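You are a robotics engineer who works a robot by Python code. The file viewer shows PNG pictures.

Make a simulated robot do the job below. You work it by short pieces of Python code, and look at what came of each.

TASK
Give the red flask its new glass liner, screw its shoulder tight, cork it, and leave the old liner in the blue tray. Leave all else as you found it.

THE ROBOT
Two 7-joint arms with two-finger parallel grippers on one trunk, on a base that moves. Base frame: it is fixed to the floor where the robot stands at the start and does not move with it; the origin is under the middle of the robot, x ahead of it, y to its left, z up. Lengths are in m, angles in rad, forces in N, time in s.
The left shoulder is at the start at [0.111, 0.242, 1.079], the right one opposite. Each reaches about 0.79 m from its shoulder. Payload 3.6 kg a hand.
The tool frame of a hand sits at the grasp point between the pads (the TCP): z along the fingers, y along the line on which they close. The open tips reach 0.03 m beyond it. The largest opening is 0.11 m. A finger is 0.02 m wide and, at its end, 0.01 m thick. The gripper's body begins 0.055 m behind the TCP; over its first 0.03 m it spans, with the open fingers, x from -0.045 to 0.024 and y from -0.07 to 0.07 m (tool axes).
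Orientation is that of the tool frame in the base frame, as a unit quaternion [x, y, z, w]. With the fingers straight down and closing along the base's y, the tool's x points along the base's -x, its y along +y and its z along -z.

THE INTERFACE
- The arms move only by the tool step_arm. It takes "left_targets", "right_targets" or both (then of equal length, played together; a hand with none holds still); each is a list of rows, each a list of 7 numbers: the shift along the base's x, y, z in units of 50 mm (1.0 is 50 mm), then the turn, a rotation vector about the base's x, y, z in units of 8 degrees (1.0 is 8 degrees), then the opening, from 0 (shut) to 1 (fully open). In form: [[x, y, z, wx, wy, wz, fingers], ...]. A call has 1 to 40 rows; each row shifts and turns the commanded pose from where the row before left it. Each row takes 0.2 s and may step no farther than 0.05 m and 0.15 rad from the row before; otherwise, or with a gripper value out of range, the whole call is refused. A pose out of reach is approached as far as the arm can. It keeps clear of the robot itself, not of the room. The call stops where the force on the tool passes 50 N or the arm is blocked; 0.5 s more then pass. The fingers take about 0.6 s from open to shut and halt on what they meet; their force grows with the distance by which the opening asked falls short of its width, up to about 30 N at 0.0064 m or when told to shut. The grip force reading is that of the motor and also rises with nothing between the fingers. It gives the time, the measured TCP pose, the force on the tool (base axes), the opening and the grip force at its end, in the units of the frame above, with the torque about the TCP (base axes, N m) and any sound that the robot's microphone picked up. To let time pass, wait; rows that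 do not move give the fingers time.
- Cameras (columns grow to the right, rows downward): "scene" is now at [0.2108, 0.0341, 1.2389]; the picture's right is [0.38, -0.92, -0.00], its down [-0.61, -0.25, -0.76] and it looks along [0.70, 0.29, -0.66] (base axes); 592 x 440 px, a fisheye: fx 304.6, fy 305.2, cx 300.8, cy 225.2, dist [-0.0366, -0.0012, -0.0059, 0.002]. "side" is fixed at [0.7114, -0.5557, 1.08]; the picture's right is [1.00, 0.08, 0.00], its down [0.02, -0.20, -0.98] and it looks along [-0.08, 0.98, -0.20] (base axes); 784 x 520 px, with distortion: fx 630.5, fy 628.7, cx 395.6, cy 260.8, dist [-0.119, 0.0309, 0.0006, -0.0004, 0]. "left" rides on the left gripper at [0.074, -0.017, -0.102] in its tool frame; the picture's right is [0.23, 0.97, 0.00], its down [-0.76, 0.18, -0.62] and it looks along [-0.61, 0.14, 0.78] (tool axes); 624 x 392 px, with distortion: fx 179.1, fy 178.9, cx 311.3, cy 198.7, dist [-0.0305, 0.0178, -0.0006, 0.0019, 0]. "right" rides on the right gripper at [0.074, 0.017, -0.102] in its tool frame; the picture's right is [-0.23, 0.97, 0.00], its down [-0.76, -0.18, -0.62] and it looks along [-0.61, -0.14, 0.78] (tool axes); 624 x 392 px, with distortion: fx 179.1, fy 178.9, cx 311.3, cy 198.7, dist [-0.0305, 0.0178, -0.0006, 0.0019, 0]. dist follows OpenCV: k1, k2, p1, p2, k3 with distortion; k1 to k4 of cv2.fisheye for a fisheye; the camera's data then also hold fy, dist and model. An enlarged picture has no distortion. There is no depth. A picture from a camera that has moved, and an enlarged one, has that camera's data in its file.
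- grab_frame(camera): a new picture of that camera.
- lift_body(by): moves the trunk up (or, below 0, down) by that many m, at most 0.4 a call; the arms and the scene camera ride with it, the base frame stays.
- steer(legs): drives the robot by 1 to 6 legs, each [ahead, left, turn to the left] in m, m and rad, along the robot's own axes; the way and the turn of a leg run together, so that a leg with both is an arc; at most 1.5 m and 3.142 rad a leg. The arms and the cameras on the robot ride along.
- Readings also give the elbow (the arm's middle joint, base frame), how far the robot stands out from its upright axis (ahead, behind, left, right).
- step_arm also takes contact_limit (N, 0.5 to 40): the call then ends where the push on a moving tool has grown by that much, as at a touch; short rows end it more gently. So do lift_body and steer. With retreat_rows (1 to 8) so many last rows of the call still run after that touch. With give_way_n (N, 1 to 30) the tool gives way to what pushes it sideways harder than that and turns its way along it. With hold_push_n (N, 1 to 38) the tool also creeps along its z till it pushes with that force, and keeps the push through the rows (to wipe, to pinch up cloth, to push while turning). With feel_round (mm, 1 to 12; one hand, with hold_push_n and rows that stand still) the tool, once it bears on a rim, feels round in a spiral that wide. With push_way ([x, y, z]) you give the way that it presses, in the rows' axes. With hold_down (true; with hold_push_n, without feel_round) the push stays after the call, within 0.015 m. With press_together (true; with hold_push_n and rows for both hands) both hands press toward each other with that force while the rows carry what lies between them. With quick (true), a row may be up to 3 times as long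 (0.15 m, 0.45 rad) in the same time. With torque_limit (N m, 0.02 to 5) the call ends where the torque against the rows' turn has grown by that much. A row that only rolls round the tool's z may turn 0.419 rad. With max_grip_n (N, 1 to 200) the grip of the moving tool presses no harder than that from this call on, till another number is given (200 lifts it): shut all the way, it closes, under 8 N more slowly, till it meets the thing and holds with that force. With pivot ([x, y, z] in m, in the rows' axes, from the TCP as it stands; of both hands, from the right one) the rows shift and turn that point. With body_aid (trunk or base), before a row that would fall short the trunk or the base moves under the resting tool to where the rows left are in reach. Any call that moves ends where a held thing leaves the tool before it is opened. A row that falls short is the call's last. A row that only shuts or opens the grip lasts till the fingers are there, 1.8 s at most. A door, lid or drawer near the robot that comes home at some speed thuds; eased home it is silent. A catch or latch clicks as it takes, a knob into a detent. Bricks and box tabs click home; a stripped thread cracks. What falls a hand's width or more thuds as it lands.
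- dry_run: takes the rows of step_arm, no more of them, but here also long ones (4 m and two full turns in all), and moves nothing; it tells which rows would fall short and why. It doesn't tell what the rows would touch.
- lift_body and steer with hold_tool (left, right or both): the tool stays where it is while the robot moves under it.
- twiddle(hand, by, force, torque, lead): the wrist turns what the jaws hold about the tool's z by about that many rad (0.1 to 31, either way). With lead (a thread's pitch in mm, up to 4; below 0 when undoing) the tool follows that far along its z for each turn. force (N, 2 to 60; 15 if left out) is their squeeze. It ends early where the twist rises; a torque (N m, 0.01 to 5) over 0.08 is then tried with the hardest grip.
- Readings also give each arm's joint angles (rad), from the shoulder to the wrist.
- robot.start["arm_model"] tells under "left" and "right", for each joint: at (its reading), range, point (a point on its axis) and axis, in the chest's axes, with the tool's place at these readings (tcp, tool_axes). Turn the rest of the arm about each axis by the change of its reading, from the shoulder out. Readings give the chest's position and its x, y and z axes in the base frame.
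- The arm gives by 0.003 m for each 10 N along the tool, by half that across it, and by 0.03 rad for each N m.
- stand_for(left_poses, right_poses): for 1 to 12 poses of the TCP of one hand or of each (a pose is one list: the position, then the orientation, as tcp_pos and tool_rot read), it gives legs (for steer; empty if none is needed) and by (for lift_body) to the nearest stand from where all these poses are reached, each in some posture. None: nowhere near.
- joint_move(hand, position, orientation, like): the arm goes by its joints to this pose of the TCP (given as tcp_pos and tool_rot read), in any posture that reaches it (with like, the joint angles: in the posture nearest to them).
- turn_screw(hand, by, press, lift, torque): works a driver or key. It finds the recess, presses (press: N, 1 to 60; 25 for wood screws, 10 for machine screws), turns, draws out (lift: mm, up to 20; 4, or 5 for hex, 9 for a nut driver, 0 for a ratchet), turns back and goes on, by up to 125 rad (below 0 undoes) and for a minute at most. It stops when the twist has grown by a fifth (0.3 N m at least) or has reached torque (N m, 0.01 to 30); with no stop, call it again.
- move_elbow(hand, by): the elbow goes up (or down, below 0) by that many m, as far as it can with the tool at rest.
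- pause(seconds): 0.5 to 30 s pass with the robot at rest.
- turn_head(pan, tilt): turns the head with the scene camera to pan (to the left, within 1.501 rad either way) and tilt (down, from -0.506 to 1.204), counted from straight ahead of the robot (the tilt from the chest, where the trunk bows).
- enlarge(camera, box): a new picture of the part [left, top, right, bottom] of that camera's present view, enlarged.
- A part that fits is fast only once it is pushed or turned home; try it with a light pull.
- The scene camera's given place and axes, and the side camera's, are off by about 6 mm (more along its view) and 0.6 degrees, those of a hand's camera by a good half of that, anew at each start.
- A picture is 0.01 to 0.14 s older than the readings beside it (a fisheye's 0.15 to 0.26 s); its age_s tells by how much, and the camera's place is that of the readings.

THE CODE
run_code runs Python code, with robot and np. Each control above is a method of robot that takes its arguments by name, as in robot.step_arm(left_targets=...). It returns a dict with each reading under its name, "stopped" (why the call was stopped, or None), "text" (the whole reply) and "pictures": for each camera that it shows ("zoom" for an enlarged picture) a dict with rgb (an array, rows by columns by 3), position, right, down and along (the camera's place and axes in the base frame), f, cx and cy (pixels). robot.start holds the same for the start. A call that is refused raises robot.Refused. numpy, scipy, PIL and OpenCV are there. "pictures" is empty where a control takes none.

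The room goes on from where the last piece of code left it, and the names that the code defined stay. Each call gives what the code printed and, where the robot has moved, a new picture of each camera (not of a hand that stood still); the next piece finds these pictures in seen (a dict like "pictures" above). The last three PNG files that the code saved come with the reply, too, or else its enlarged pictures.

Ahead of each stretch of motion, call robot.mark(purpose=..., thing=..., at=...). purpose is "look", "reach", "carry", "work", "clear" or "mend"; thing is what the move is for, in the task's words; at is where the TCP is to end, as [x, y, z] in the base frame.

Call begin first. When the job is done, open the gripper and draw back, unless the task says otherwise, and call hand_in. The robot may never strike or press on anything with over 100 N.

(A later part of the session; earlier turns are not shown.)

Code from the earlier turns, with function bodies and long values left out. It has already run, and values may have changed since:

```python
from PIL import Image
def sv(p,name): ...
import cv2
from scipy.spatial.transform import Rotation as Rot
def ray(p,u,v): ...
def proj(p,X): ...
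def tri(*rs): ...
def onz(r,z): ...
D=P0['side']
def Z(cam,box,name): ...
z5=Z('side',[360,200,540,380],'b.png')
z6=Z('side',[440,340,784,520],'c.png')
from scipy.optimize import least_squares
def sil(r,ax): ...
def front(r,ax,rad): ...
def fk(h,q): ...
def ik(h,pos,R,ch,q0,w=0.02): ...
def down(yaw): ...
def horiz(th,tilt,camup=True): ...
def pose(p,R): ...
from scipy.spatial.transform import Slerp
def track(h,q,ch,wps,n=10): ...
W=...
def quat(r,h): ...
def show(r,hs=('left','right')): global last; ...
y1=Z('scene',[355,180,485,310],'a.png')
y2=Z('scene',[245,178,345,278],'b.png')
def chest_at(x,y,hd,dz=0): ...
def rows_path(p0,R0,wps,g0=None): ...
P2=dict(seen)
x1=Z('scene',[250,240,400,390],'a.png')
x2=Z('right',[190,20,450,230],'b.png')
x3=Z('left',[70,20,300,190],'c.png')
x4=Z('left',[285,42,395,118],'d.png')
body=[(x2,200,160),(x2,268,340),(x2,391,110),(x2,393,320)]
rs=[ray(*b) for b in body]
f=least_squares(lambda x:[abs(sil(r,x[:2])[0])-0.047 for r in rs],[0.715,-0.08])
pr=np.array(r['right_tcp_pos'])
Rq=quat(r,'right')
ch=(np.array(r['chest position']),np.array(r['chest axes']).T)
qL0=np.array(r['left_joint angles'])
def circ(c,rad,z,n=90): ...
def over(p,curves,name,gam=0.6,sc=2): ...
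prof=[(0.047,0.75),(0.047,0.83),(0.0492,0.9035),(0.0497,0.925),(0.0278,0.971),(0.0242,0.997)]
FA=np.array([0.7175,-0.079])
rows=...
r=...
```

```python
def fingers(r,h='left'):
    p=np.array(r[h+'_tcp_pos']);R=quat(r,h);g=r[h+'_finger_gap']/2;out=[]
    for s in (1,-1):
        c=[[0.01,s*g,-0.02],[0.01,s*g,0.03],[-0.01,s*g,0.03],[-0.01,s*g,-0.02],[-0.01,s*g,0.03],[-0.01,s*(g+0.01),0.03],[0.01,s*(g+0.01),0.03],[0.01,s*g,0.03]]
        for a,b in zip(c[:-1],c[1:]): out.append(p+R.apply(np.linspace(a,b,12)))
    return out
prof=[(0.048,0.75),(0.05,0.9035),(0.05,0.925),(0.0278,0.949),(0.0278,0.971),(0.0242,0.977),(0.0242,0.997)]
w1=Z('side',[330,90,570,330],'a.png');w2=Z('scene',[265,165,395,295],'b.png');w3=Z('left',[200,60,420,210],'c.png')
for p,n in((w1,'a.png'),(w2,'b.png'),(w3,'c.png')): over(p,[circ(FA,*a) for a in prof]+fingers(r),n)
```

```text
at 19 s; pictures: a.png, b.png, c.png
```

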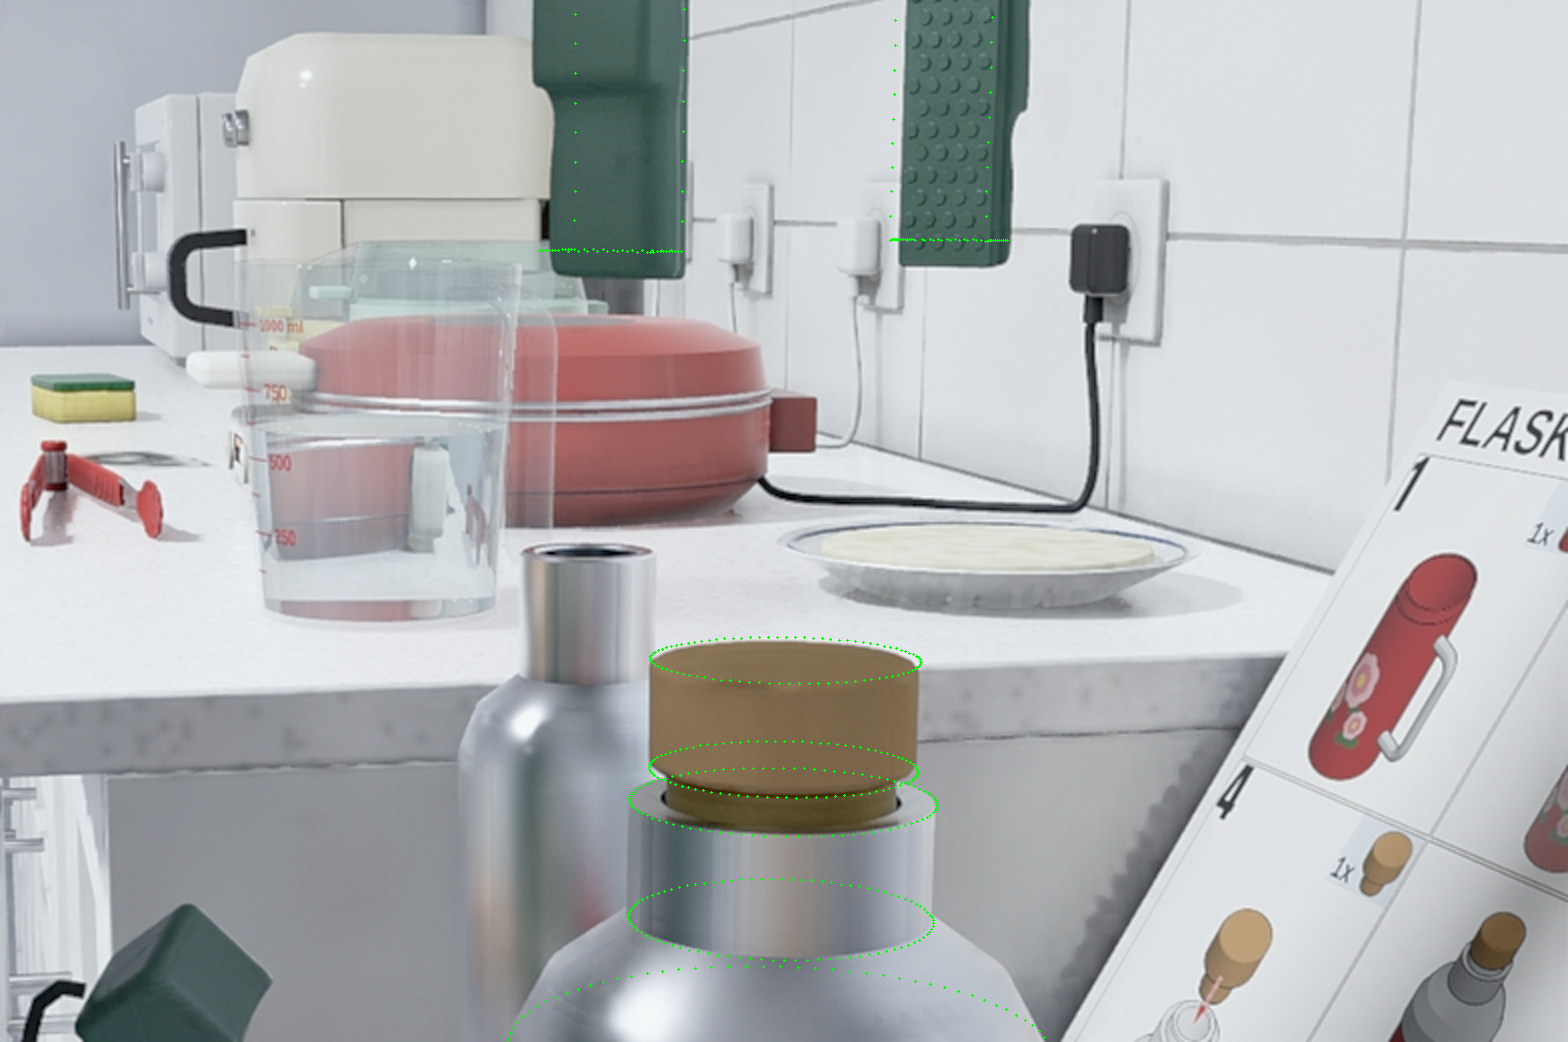

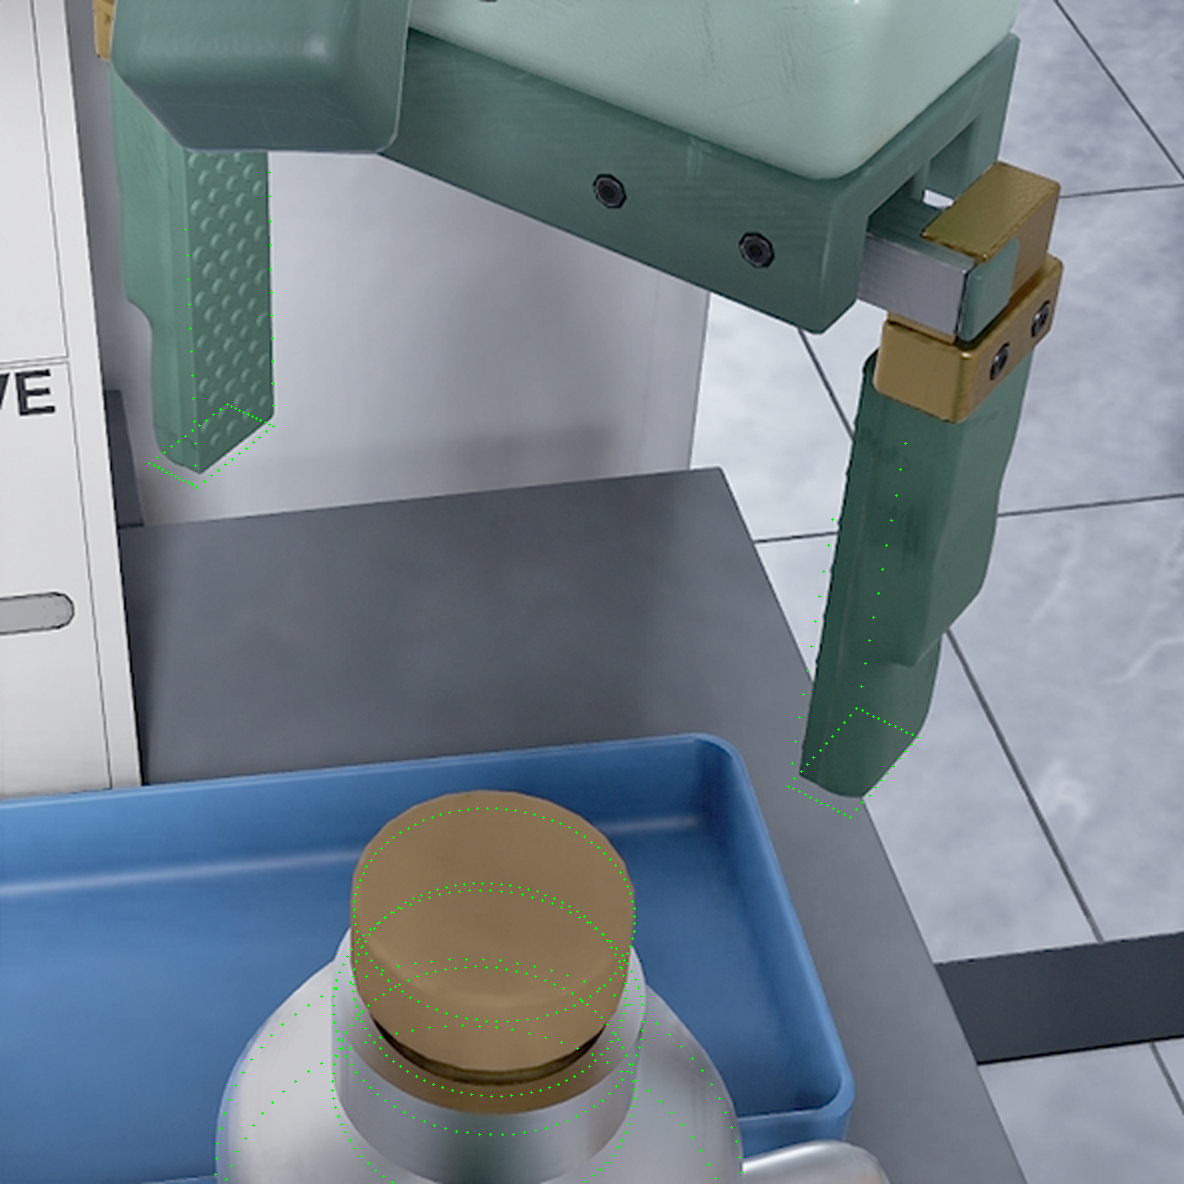

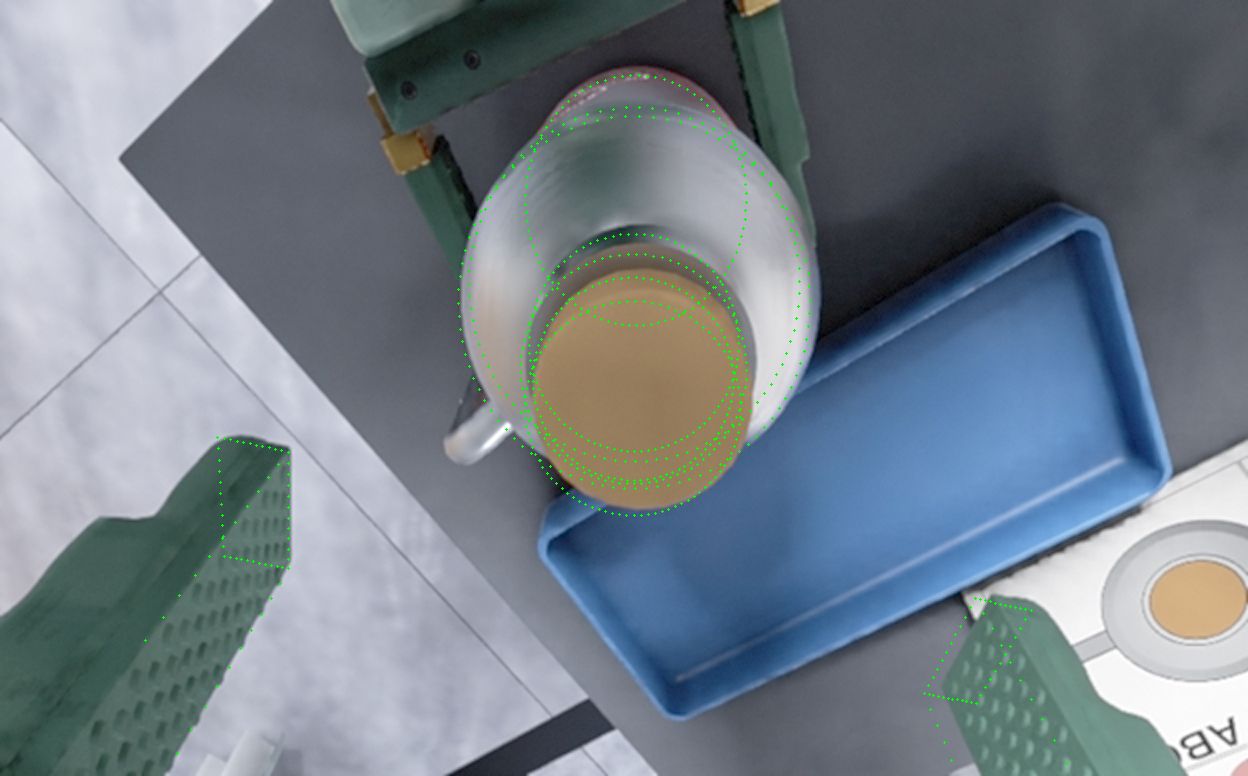

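```python
FA=np.array([0.716,-0.079])
CK=np.array([0.59,0.14]); SH=np.array([0.692,0.092])
for w,(q,e,pts) in zip('ab',track('left',np.array(r['left_joint angles']),ch,[([*CK,0.80],down(-30)),([*SH,0.82],down(-30))])): print('  ',w,q,round(e,3),pts[3])
G=lambda w: float(np.clip(w/0.11,0,1))
cmd={'p':np.array([0.7175,-0.079,1.1]),'R':down(-30)}
def go(wps,quiet=False,**kw):
    global r
    rows=rows_path(cmd['p'],cmd['R'],wps)
    r=robot.step_arm(left_targets=rows,**kw)
    if r['stopped'] is None:
        cmd['p']=np.array(wps[-1][0],float)
        for w in wps:
            if w[1] is not None: cmd['R']=w[1]
    else:
        cmd['p']=np.array(r['left_tcp_pos']);cmd['R']=quat(r,'left')
    show(r,['left']); print('   right',r['right_tcp_pos'],r['right_wrist_force'],r['right_moment'],r['right_finger_gap'])
    return r
robot.mark(purpose='reach',thing='cork',at=[*FA,1.011])
go([([*FA,1.05],None,G(0.085),2),([*FA,1.011],None,G(0.066),3)])
go([([*FA,1.011],None,0,1)])
sv(Z('side',[360,180,540,330],'a.png'),'a.png')
```

```text
a [ 1.3535  1.2918 -1.998   2.3617  1.2697 -1.3384  1.3569] 0.0 [0.5504 0.3913 1.1283]
   b [ 1.4932  1.0642 -1.8962  2.0689  1.5941 -1.3888  1.2243] 0.0 [0.609  0.3417 1.1309]
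t 20.7 stopped: None
left [ 0.716  -0.0799  1.0107] z [-0.0024 -0.0014 -1.    ] y [ 0.4969  0.8678 -0.0024] F [-0.1, 0.1, 0.0] M [0.04, -0.01, 0.01] gap 0.0663 0.1 
   q [1.906, 0.585, -1.737, 1.897, 2.244, -1.759, 1.571] elb [0.6813, 0.2075, 1.2284]
   left joints allow a turn about the tool's z of : [5.236, -2.094]
   right [0.7063, -0.0792, 0.8427] [-0.3, -1.2, 1.8] [-0.02, -0.03, 0.0] 0.0954
t 21.7 stopped: None
left [ 0.7175 -0.0789  1.0103] z [-0.0024 -0.0014 -1.    ] y [ 0.4969  0.8678 -0.0024] F [-0.4, 0.1, 0.8] M [-0.02, -0.02, -0.02] gap 0.0474 30.2 
   q [1.906, 0.586, -1.737, 1.897, 2.244, -1.759, 1.569] elb [0.6818, 0.2075, 1.2294]
   left_mean force : [0.3, 0.04, -0.04]
   right_mean force : [-0.45, 0.02, 2.38]
   left joints allow a turn about the tool's z of : [5.236, -2.094]
   right [0.7063, -0.0792, 0.8427] [-0.7, -0.1, 2.6] [0.0, -0.09, 0.01] 0.0954
at 22 s; pictures: scene, left, side, a.png
```

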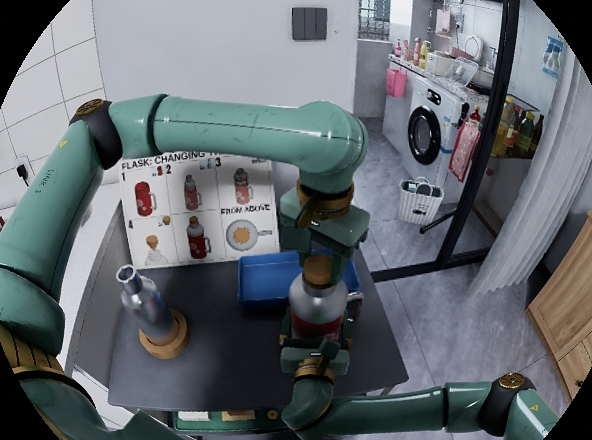

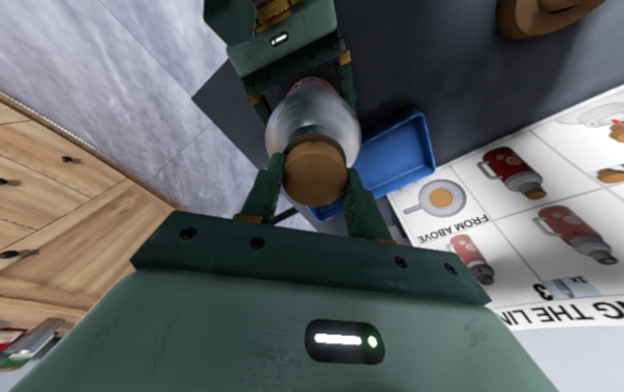

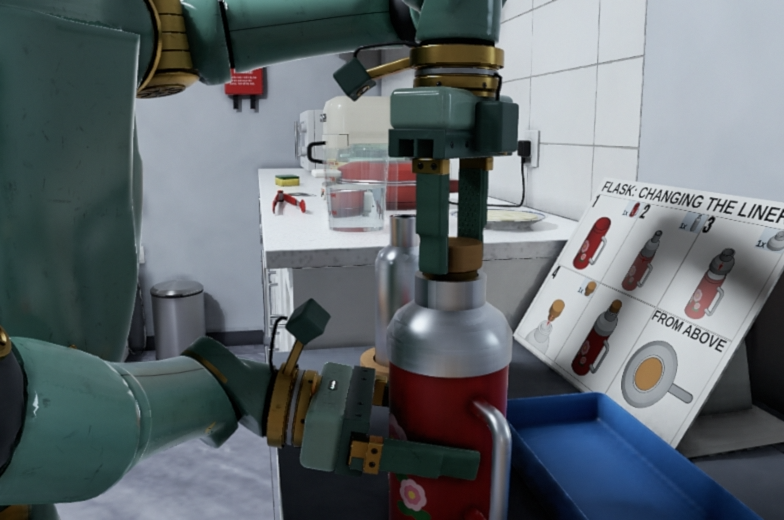

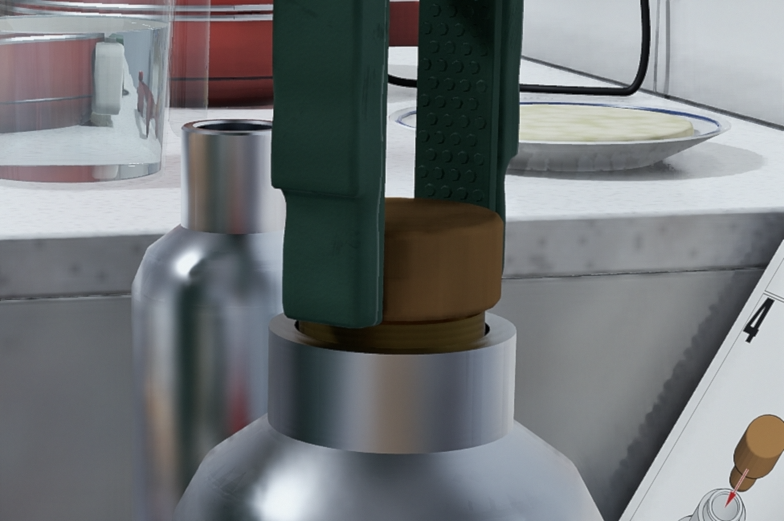

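```python
ck0=Z('left',[250,120,380,215],'b.png'); ckr0=r
robot.mark(purpose='work',thing='cork',at=[*FA,1.06])
go([([*FA,1.031],None,0,5),([*FA,1.06],None,0,3)])
ck1=Z('side',[360,150,540,300],'a.png'); ck2=Z('left',[250,120,380,215],'c.png')
```

```text
t 23.8 stopped: None
left [ 0.7166 -0.078   1.0602] z [-0.0024 -0.0014 -1.    ] y [ 0.4969  0.8678 -0.0024] F [0.1, 0.0, 0.9] M [0.02, 0.03, -0.01] gap 0.0474 29.8 
   q [2.025, 0.583, -1.721, 1.874, 2.396, -1.829, 1.576] elb [0.6701, 0.2081, 1.2587]
   left joints allow a turn about the tool's z of : [5.236, -2.094]
   right [0.7063, -0.0792, 0.8427] [-0.6, -0.8, 2.2] [0.0, 0.0, 0.01] 0.0954
at 24 s; pictures: scene, left, side, b.png, a.png, c.png
```

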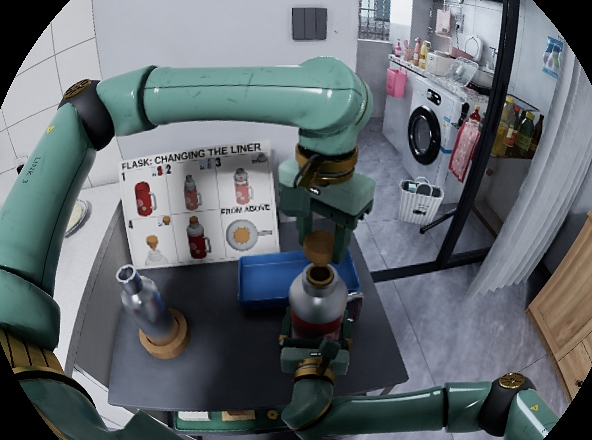

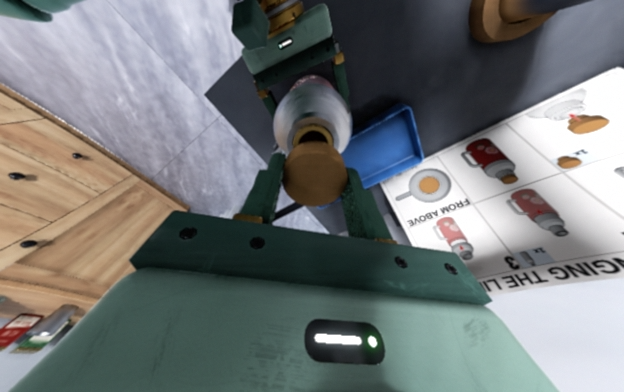

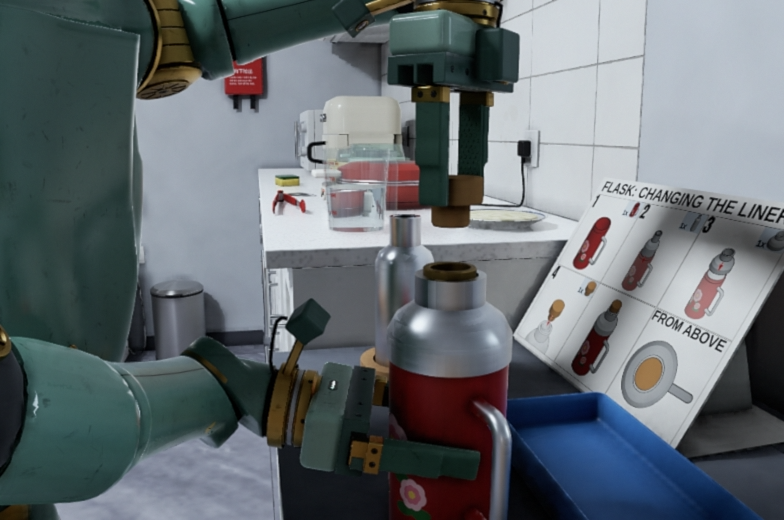

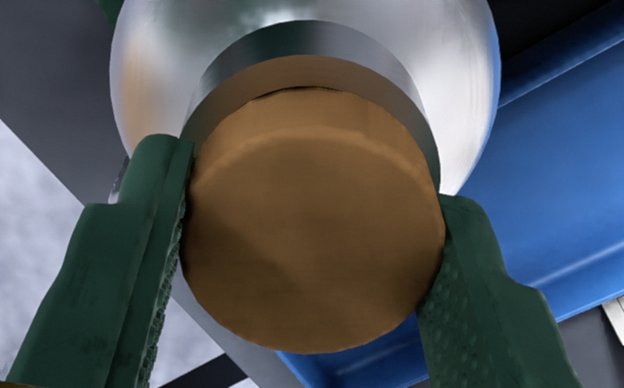

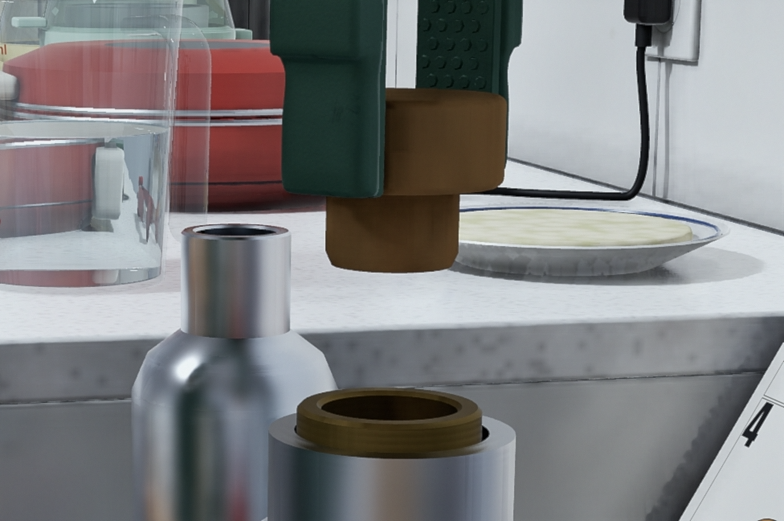

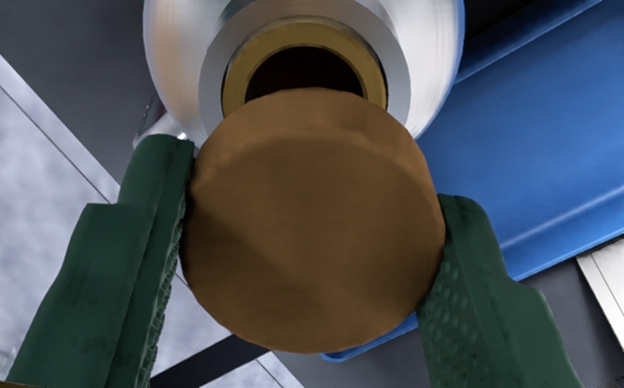

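```python
def bez(ctrl,n,R1=None,g=0,g0=None):
    """smooth way from the commanded pose over Bezier control points"""
    P=np.array([cmd['p']]+[list(c) for c in ctrl],float)
    def B(t):
        Q=P.copy()
        while len(Q)>1: Q=Q[:-1]*(1-t)+Q[1:]*t
        return Q[0]
    T=np.linspace(0,1,200);X=np.array([B(t) for t in T]);s=np.r_[0,np.cumsum(np.linalg.norm(np.diff(X,axis=0),axis=1))]
    wt=np.minimum(1,np.minimum(np.arange(1,n+1),np.arange(n,0,-1))/2.5);u=np.cumsum(wt)/wt.sum()
    sl=Slerp([0,1],Rot.concatenate([cmd['R'],cmd['R'] if R1 is None else R1]))
    return [(B(np.interp(a*s[-1],s,T)),sl(min(a,1)),g if g0 is None else g0+(g-g0)*min(1,a*1.3),1) for a in u]
robot.mark(purpose='carry',thing='cork',at=[*CK,0.796])
go(bez([[0.69,0.03,1.07],[*CK,1.03],[*CK,0.808]],12))
if r['stopped'] is None: go([([*CK,0.790],None,0,7)],contact_limit=2.5)
```

```text
t 25.6 stopped: None
left [0.6199 0.1077 0.9789] z [ 0.0005  0.0019 -1.    ] y [0.4969 0.8678 0.0019] F [0.0, -1.1, -0.2] M [0.02, 0.01, 0.02] gap 0.0474 29.8 
   q [1.909, 1.304, -1.833, 2.515, 2.093, -1.791, 1.497] elb [0.5599, 0.3879, 1.1969]
   left hand out of reach, approached as far as the arm can : row 7 (row 7: joint 4 at its end (1 is at the shoulder); short by 0.011 m and 0.0 rad)
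   left joints allow a turn about the tool's z of : [4.538, -1.571]
   right [0.7063, -0.0792, 0.8427] [-0.4, -0.7, 2.5] [0.03, -0.03, 0.0] 0.0954
t 27.5 stopped: None
left [0.621  0.105  0.9589] z [ 0.0005  0.0019 -1.    ] y [0.4948 0.869  0.0019] F [0.4, -0.7, 0.0] M [-0.01, 0.02, 0.0] gap 0.0474 30.4 
   q [1.847, 1.293, -1.852, 2.51, 1.997, -1.742, 1.489] elb [0.5655, 0.3856, 1.1857]
   left joints allow a turn about the tool's z of : [4.538, -1.571]
   right [0.7063, -0.0792, 0.8427] [-0.9, -1.0, 2.7] [-0.01, -0.09, 0.01] 0.0954
at 28 s; pictures: scene, left, side
```

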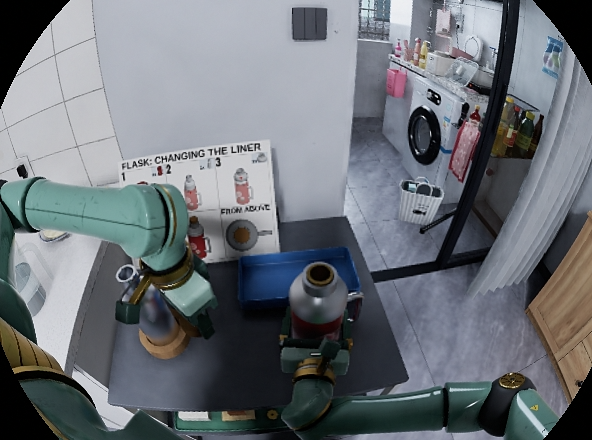

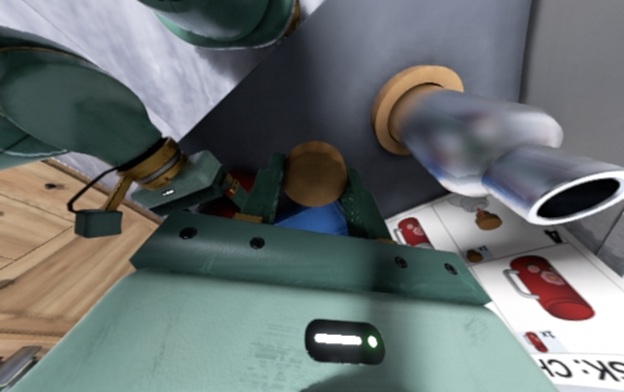

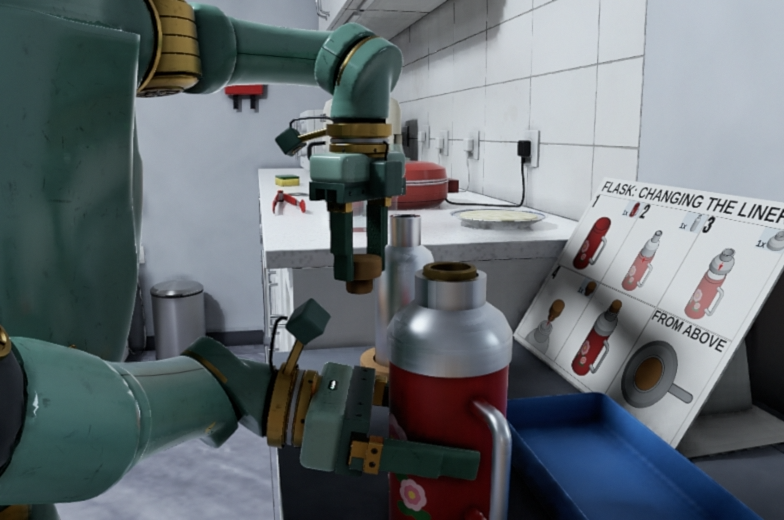

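```python
class Stop(Exception): pass
def go(wps,check=True,**kw):
    global r
    rows=rows_path(cmd['p'],cmd['R'],wps)
    if check:
        t=robot.dry_run(left_targets=rows)['text']
        if 'every row is in reach' not in t: print(t); raise Stop('dry run')
    r=robot.step_arm(left_targets=rows,**kw)
    short=any('out of reach' in k for k in r)
    if r['stopped'] is None and not short and 'hold_push_n' not in kw and 'give_way_n' not in kw:
        cmd['p']=np.array(wps[-1][0],float)
        for w in wps:
            if w[1] is not None: cmd['R']=w[1]
    else:
        cmd['p']=np.array(r['left_tcp_pos']);cmd['R']=quat(r,'left')
    show(r,['left']); print('   right',r['right_tcp_pos'],r['right_wrist_force'],r['right_moment'],r['right_finger_gap'])
    if short: raise Stop('short')
    return r
cmd['p']=np.array([0.6205,0.106,0.9595])
CK=np.array([0.595,0.135])
go(bez([[0.62,0.108,0.88],[*CK,0.86],[*CK,0.808]],7))
if r['stopped'] is None: go([([*CK,0.790],None,0,7)],contact_limit=2.5)
```

```text
t 30.0 stopped: None
left [0.5964 0.1335 0.8082] z [-0.0014  0.0024 -1.    ] y [0.4986 0.8668 0.0014] F [0.2, -0.4, 0.4] M [0.01, -0.01, 0.01] gap 0.0474 29.8 
   q [1.386, 1.274, -1.998, 2.358, 1.312, -1.358, 1.365] elb [0.5589, 0.3868, 1.1314]
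   left joints allow a turn about the tool's z of : [4.363, -1.571]
   right [0.7063, -0.0792, 0.8427] [0.0, -0.5, 1.8] [0.01, -0.05, 0.0] 0.0954
t 31.6 stopped: stopped in row 6 (left hand): the force on the tool changed by as much as was asked; the commanded pose now lies on the row's line, as far along as the tool got
left [0.598  0.1345 0.799 ] z [-0.0014  0.0024 -1.    ] y [0.4986 0.8668 0.0014] F [0.4, -0.3, 1.5] M [0.01, -0.03, -0.02] gap 0.0474 29.9 
   q [1.363, 1.26, -2.0, 2.334, 1.285, -1.335, 1.361] elb [0.5585, 0.383, 1.1287]
   left joints allow a turn about the tool's z of : [4.363, -1.571]
   stopped in row 6 (left hand) : the force on the tool changed by as much as was asked; the commanded pose now lies on the row's line, as far along as the tool got
   right [0.7063, -0.0792, 0.8427] [-0.4, 0.1, 1.1] [0.0, -0.02, 0.06] 0.0954
at 32 s; pictures: scene, left, side
```

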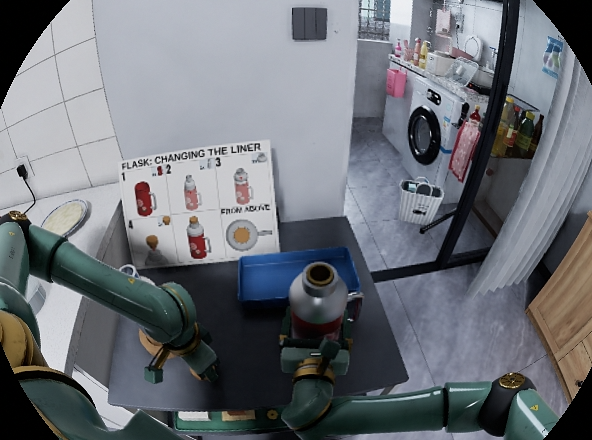

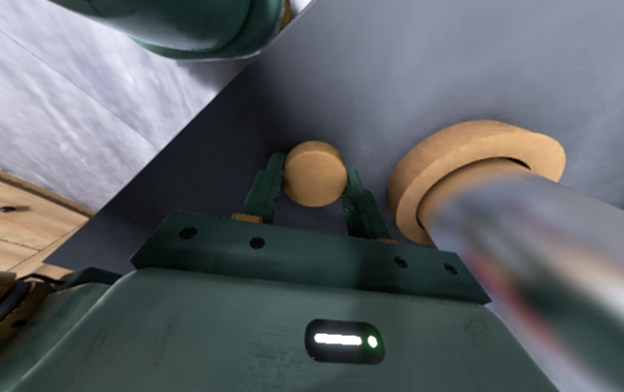

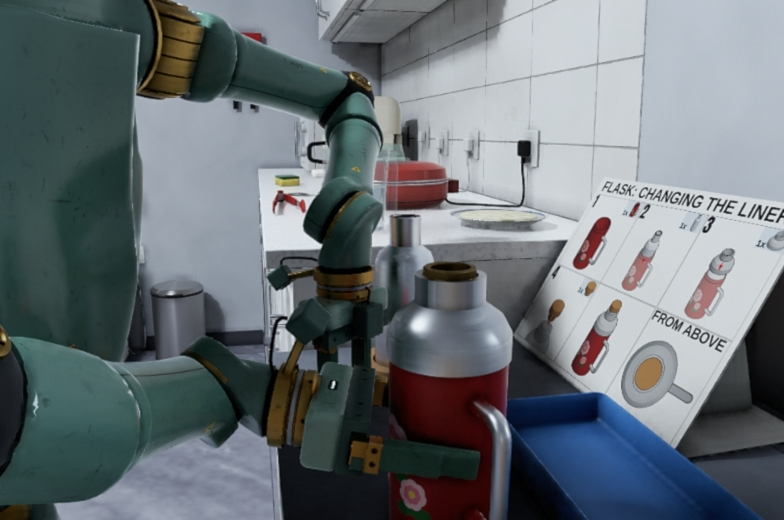

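```python
def go(wps,check=True,**kw):
    global r
    rows=rows_path(cmd['p'],cmd['R'],wps)
    if check:
        t=robot.dry_run(left_targets=rows)['text']
        if 'every row is in reach' not in t: print(t); raise Stop('dry run')
    r=robot.step_arm(left_targets=rows,**kw)
    short=any('out of reach' in k for k in r)
    if not short and 'give_way_n' not in kw and 'feel_round' not in kw and (r['stopped'] is None or "row's line" in r['stopped']):
        cmd['p']=np.array(wps[-1][0],float)
        for w in wps:
            if w[1] is not None: cmd['R']=w[1]
        if r['stopped'] is not None or 'hold_push_n' in kw: cmd['p'][2]=r['left_tcp_pos'][2]   # only used on upright ways
    else:
        cmd['p']=np.array(r['left_tcp_pos']);cmd['R']=quat(r,'left')
    show(r,['left']); print('   right',r['right_tcp_pos'],r['right_wrist_force'],r['right_moment'],r['right_finger_gap'])
    if short: raise Stop('short')
    return r
cmd['p']=np.array([*CK,0.798]);cmd['R']=down(-30); CKr=r
robot.mark(purpose='clear',thing='cork',at=[*CK,0.83])
go([([*CK,0.798],None,G(0.072),1)])
robot.mark(purpose='reach',thing='shoulder',at=[*FA,0.986])
w=[([*CK,0.83],None,G(0.072),2)]; p0=cmd['p'].copy(); cmd['p']=np.array([*CK,0.83])
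w+=bez([[0.62,0.11,0.90],[0.68,0.06,1.05],[*FA,1.09],[*FA,1.02]],11,g=G(0.072)); cmd['p']=p0
w+=[([*FA,0.986],None,G(0.072),3)]
print(np.array([a[0] for a in w]))
go(w)
sh0=Z('side',[360,220,540,390],'a.png');sh1=Z('left',[240,105,390,220],'b.png')
```

```text
t 32.2 stopped: None
left [0.5972 0.1342 0.798 ] z [-0.0014  0.0024 -1.    ] y [0.4986 0.8668 0.0014] F [0.3, 0.4, 0.4] M [0.0, 0.0, -0.01] gap 0.0722 0.0 
   q [1.361, 1.258, -2.002, 2.335, 1.281, -1.335, 1.365] elb [0.5581, 0.3837, 1.128]
   left_mean force : [0.08, -0.3, 0.74]
   right_mean force : [-0.7, -0.93, 2.55]
   left joints allow a turn about the tool's z of : [4.363, -1.571]
   right [0.7063, -0.0792, 0.8427] [-0.2, -0.5, 1.8] [0.02, 0.0, 0.01] 0.0954
[[ 0.595   0.135   0.83  ]
 [ 0.6001  0.13    0.844 ]
 [ 0.6106  0.1194  0.8718]
 [ 0.6241  0.1044  0.9057]
 [ 0.6379  0.087   0.9382]
 [ 0.6518  0.0667  0.969 ]
 [ 0.6658  0.0432  0.9973]
 [ 0.6799  0.0161  1.0223]
 [ 0.6938 -0.0151  1.0417]
 [ 0.7073 -0.0509  1.05  ]
 [ 0.7151 -0.0758  1.0353]
 [ 0.716  -0.079   1.02  ]
 [ 0.716  -0.079   0.986 ]]
t 35.8 stopped: None
left [ 0.7186 -0.0788  0.9866] z [-0.0014  0.0024 -1.    ] y [0.4986 0.8668 0.0014] F [0.0, 0.7, -0.1] M [-0.01, 0.02, 0.01] gap 0.0722 0.2 
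   q [1.855, 0.581, -1.749, 1.892, 2.178, -1.731, 1.562] elb [0.6845, 0.2071, 1.2124]
   left joints allow a turn about the tool's z of : [5.236, -1.92]
   right [0.7064, -0.0792, 0.8427] [-0.7, -0.4, 2.2] [0.0, -0.06, -0.02] 0.0954
at 36 s; pictures: scene, left, side, a.png, b.png
```

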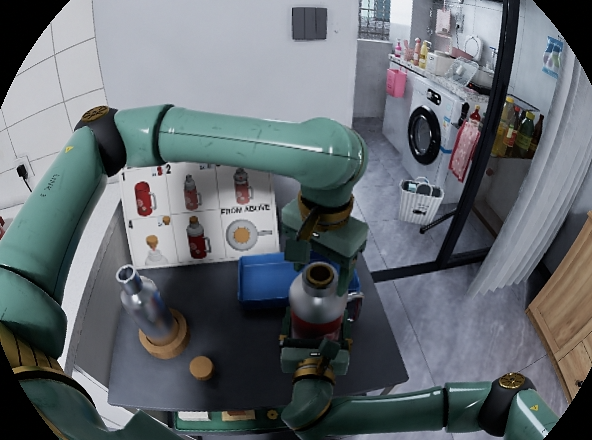

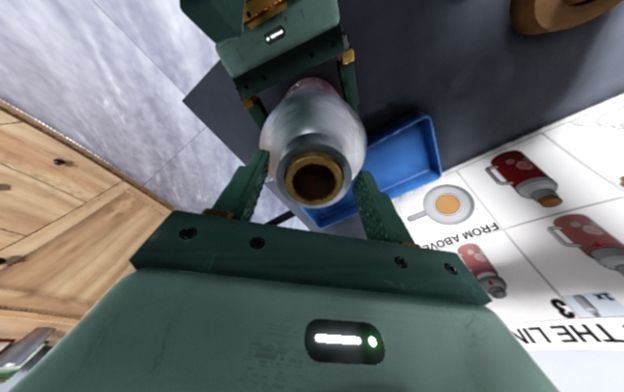

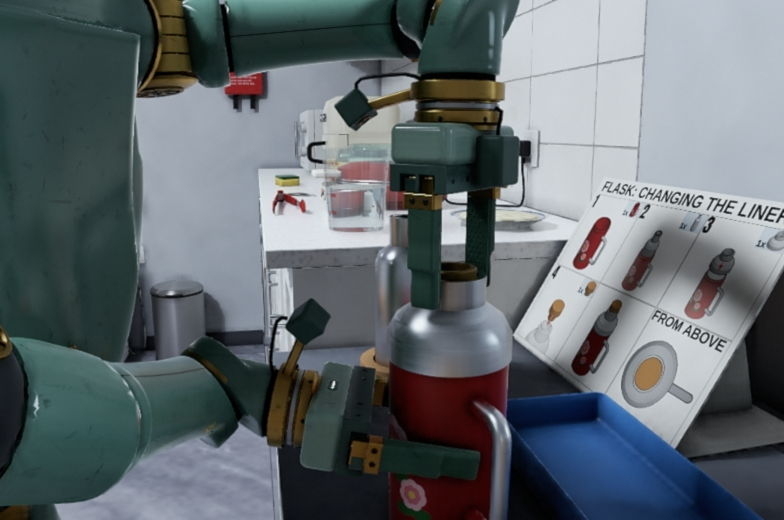

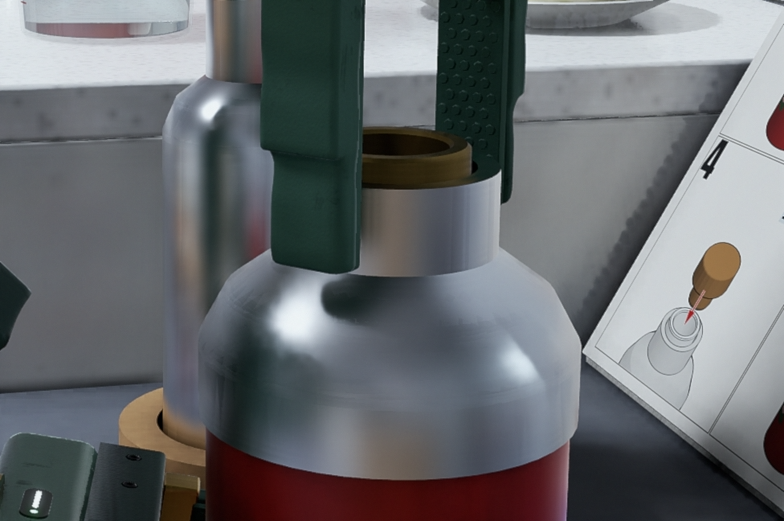

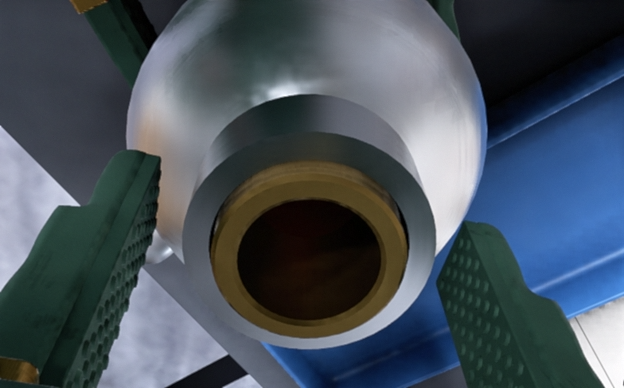

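```python
def toolcam(p,rr,h='left'):
    R=quat(rr,h).inv(); o=np.array(rr[h+'_tcp_pos']); q=dict(p)
    q['position']=R.apply(np.array(p['position'])-o)
    for k in('right','down','along'): q[k]=R.apply(np.array(p[k]))
    return q
w3r={'left_tcp_pos':[0.7183,-0.0783,1.1002],'left_tool_rot':Rot.from_matrix(np.stack([np.cross([0.4969,0.8678,-0.0019],[-0.0005,-0.0019,-1.]),[0.4969,0.8678,-0.0019],[-0.0005,-0.0019,-1.]],1)).as_quat()}
tw=toolcam(w3,w3r);ts=toolcam(sh1,r);tc=toolcam(ck0,ckr0);print(tw['position'],ts['position'],tc['position'])
obs=[(tw,[.01,-.055,.03],(145.3,224.8)),(tw,[-.01,-.055,.03],(144.8,283.8)),(tw,[.01,.055,.03],(494.8,297.8)),(tw,[-.01,.055,.03],(471.3,345.8)),
(ts,[.01,-.0361,.03],(161,156)),(ts,[.01,.0361,.03],(466,221)),(ts,[-.01,.0361,.03],(436,280)),(tc,[.01,-.0237,.03],(194,141)),(tc,[.01,.0237,.03],(440,194))]
def corr(p,x):
    q=dict(p);R=Rot.from_rotvec(x[3:]);q['position']=p['position']+x[:3]
    for k in('right','down','along'): q[k]=R.apply(p[k])
    return q
f=least_squares(lambda x:np.r_[np.concatenate([(proj(corr(p,x),X)[0]-uv)/1.5 for p,X,uv in obs]),x[:3]/0.003,x[3:]/0.006],np.zeros(6));print(f.x,f.fun);XL=f.x
def fitc(p,pts,rad=None,z=None):
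    rs=[ray(p,*a) for a in pts]
    def res(x): return [np.linalg.norm(onz(a,x[2] if z is None else z)[:2]-x[:2])-(rad if z is None else x[2]) for a in rs]
    c=np.mean([onz(a,0.02 if z is None else z) for a in rs],0)
    s=least_squares(res,[c[0],c[1],0.02]);return s.x,np.abs(s.fun).max()
T=corr(ts,XL)
pts=[(182,235),(310,131),(437,237),(310,350),(210,172),(400,163)]
print('neck top',fitc(T,pts,rad=0.0277),fitc(T,pts,z=0.011))
print('liner in',fitc(T,[(237,259),(310,199),(381,259),(310,321)],z=0.005))
over(sh0,fingers(r),'a.png'); over(T,[circ(fitc(T,pts,z=0.011)[0],0.0277,0.011)],'b.png')
```

```text
[ 0.0735 -0.0171 -0.0998] [ 0.0738 -0.018  -0.1008] [ 0.075  -0.0165 -0.1022]
[-0.0025 -0.0019  0.0039 -0.0056 -0.0044  0.0032] [-0.6587 -1.7496 -0.0134 -0.7633  2.7152 -1.0001  0.3738 -0.5004  3.1928  0.7458  0.7396 -0.4905  0.6397  3.9232  0.0954  0.8523 -5.5432 -1.5374 -0.8357
 -0.622   1.3017 -0.9366 -0.7261  0.5372]
neck top (array([ 0.0024, -0.0015,  0.0132]), np.float64(0.00014845200869805647)) (array([ 0.0037, -0.0019,  0.0272]), np.float64(0.0001451877794440351))
liner in (array([ 0.0052, -0.0024,  0.0148]), np.float64(0.00010278579371756323))
at 36 s; pictures: a.png, b.png
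```

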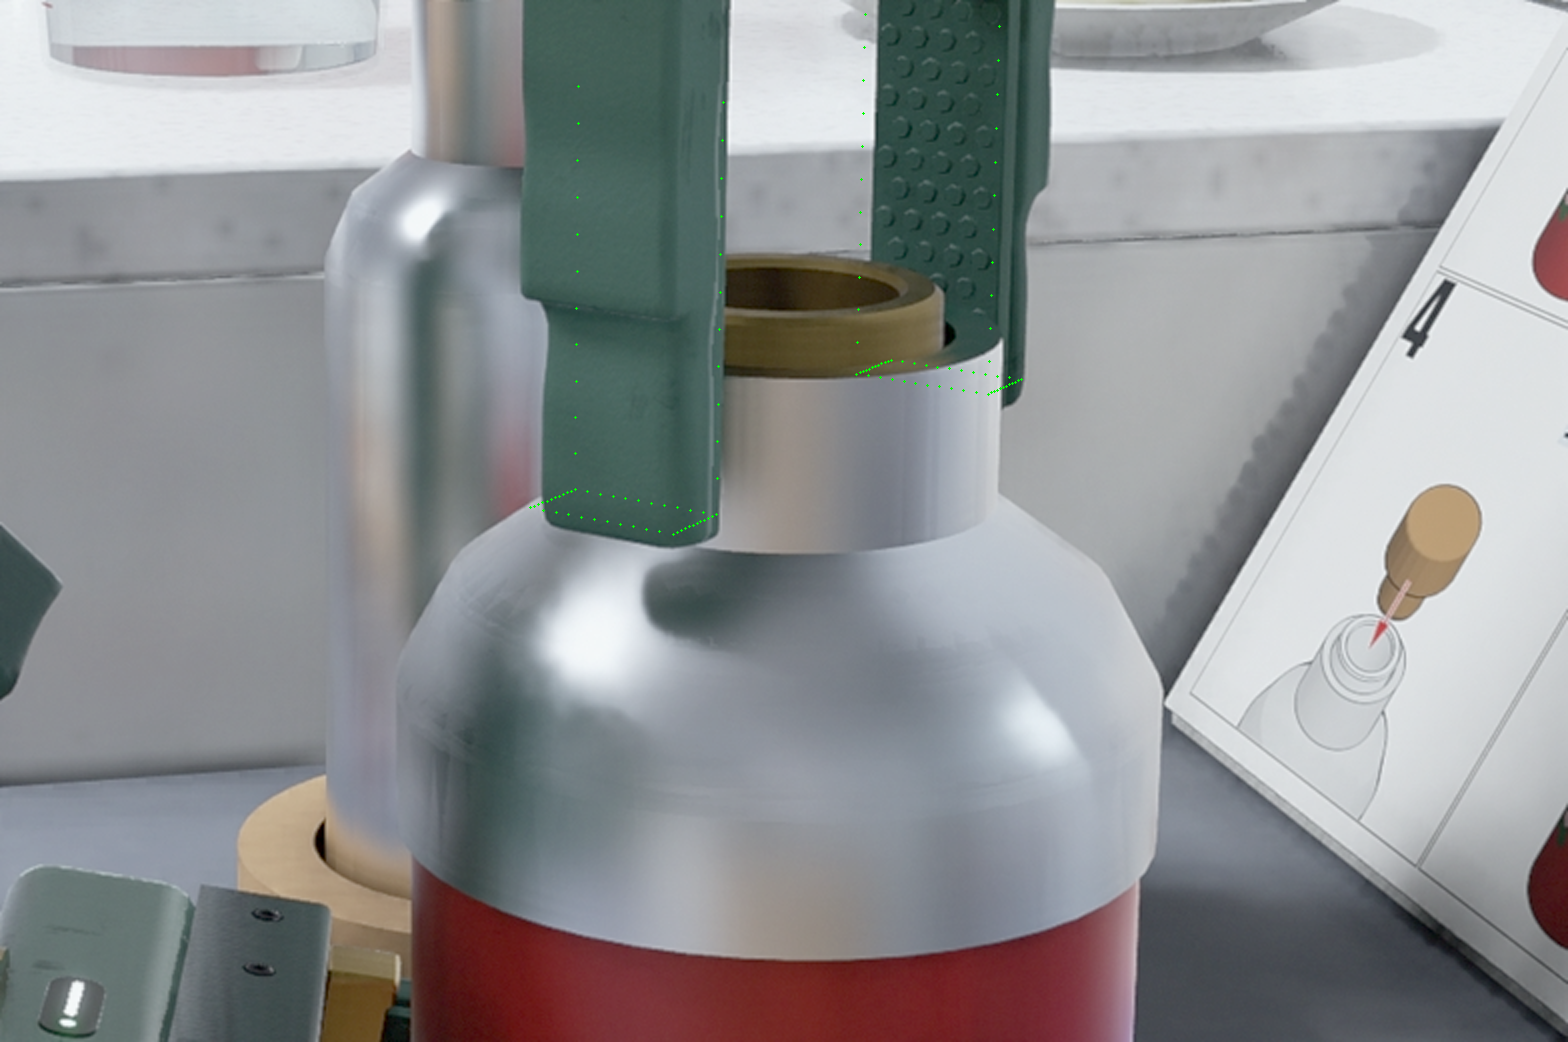

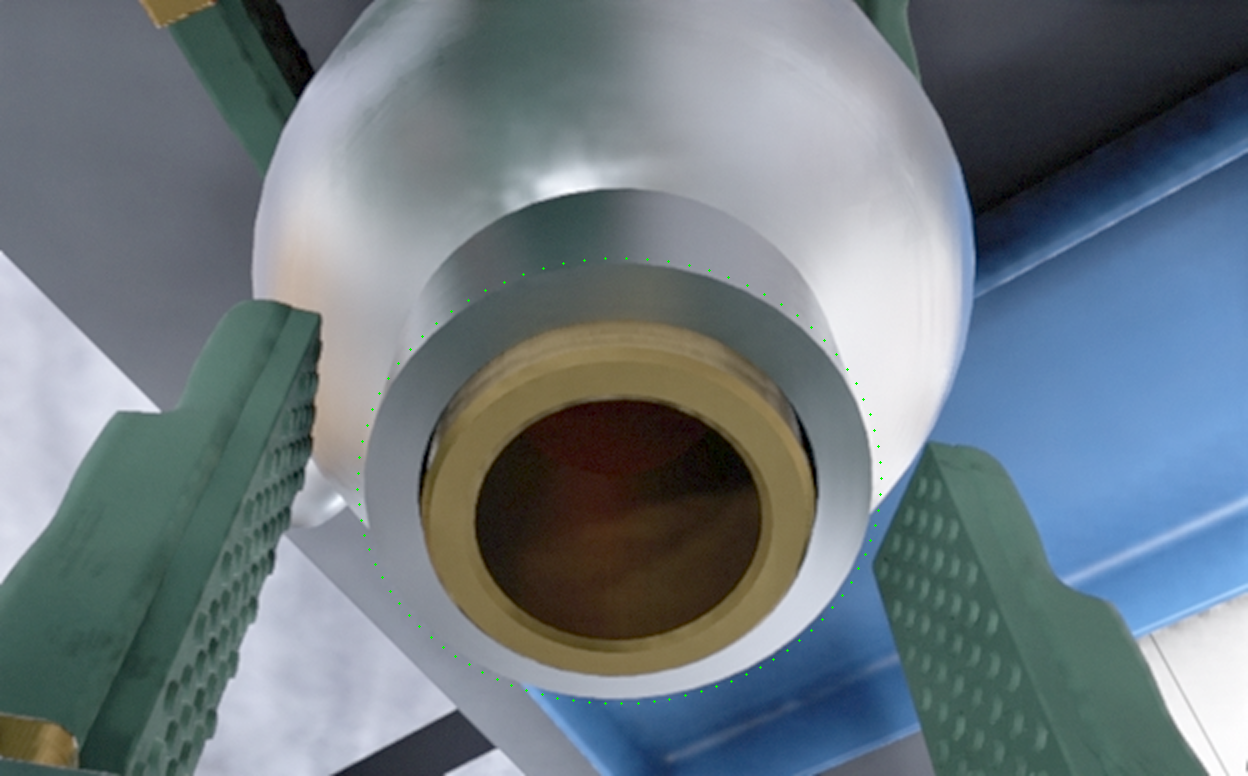

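```python
CAM0=np.array([0.074,-0.017,-0.102])
for t in (tw,ts,tc): t['position']=CAM0.copy()
f=least_squares(lambda x:np.r_[np.concatenate([(proj(corr(p,x[:6]),np.array(X)+[0,np.sign(X[1])*x[6],0])[0]-uv)/1.5 for p,X,uv in obs[:-1]]),x[:3]/0.003,x[3:6]/0.006,x[6]/0.001],np.zeros(7));print(f.x,f.fun);XL=f.x[:6]
def TC(p,rr):
    q=toolcam(p,rr);q['position']=CAM0.copy();return corr(q,XL)
T=TC(sh1,r)
print('neck top',fitc(T,pts,rad=0.0277),fitc(T,pts,z=0.011))
print('cork top',fitc(TC(ck0,ckr0),[(181,250),(313,353),(445,240),(220,320),(405,322)],z=0.011))
def tcp_cam(p,rr): return np.array(p['position'])-quat(rr,'left').apply(CAM0)
print(tcp_cam(w3,w3r),tcp_cam(ck0,ckr0),tcp_cam(ck2,ckr0),tcp_cam(sh1,r))
```

```text
[-0.0013 -0.0021  0.0016 -0.0041 -0.0008  0.0051  0.0013] [ 0.4396 -1.1332  1.0192 -1.3907  1.3171 -1.1803 -0.2934 -1.5262 -0.5255  0.8757 -0.927  -0.2032 -0.3221  3.3069 -0.1889  0.1201 -0.4218 -0.696   0.5296
 -0.6791 -0.1352  0.8439  1.2503]
neck top (array([ 0.0041, -0.0011,  0.0101]), np.float64(0.00011382646141436248)) (array([ 0.0035, -0.0009,  0.0279]), np.float64(0.00011453546367545461))
cork top (array([0.002 , 0.0003, 0.024 ]), np.float64(0.00021893641618343784))
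[ 0.7187 -0.0786  1.098 ] [ 0.7169 -0.078   1.0105] [ 0.7174 -0.0796  1.0605] [ 0.7183 -0.0797  0.9854]
at 36 s; pictures: none, as the robot has not moved
```

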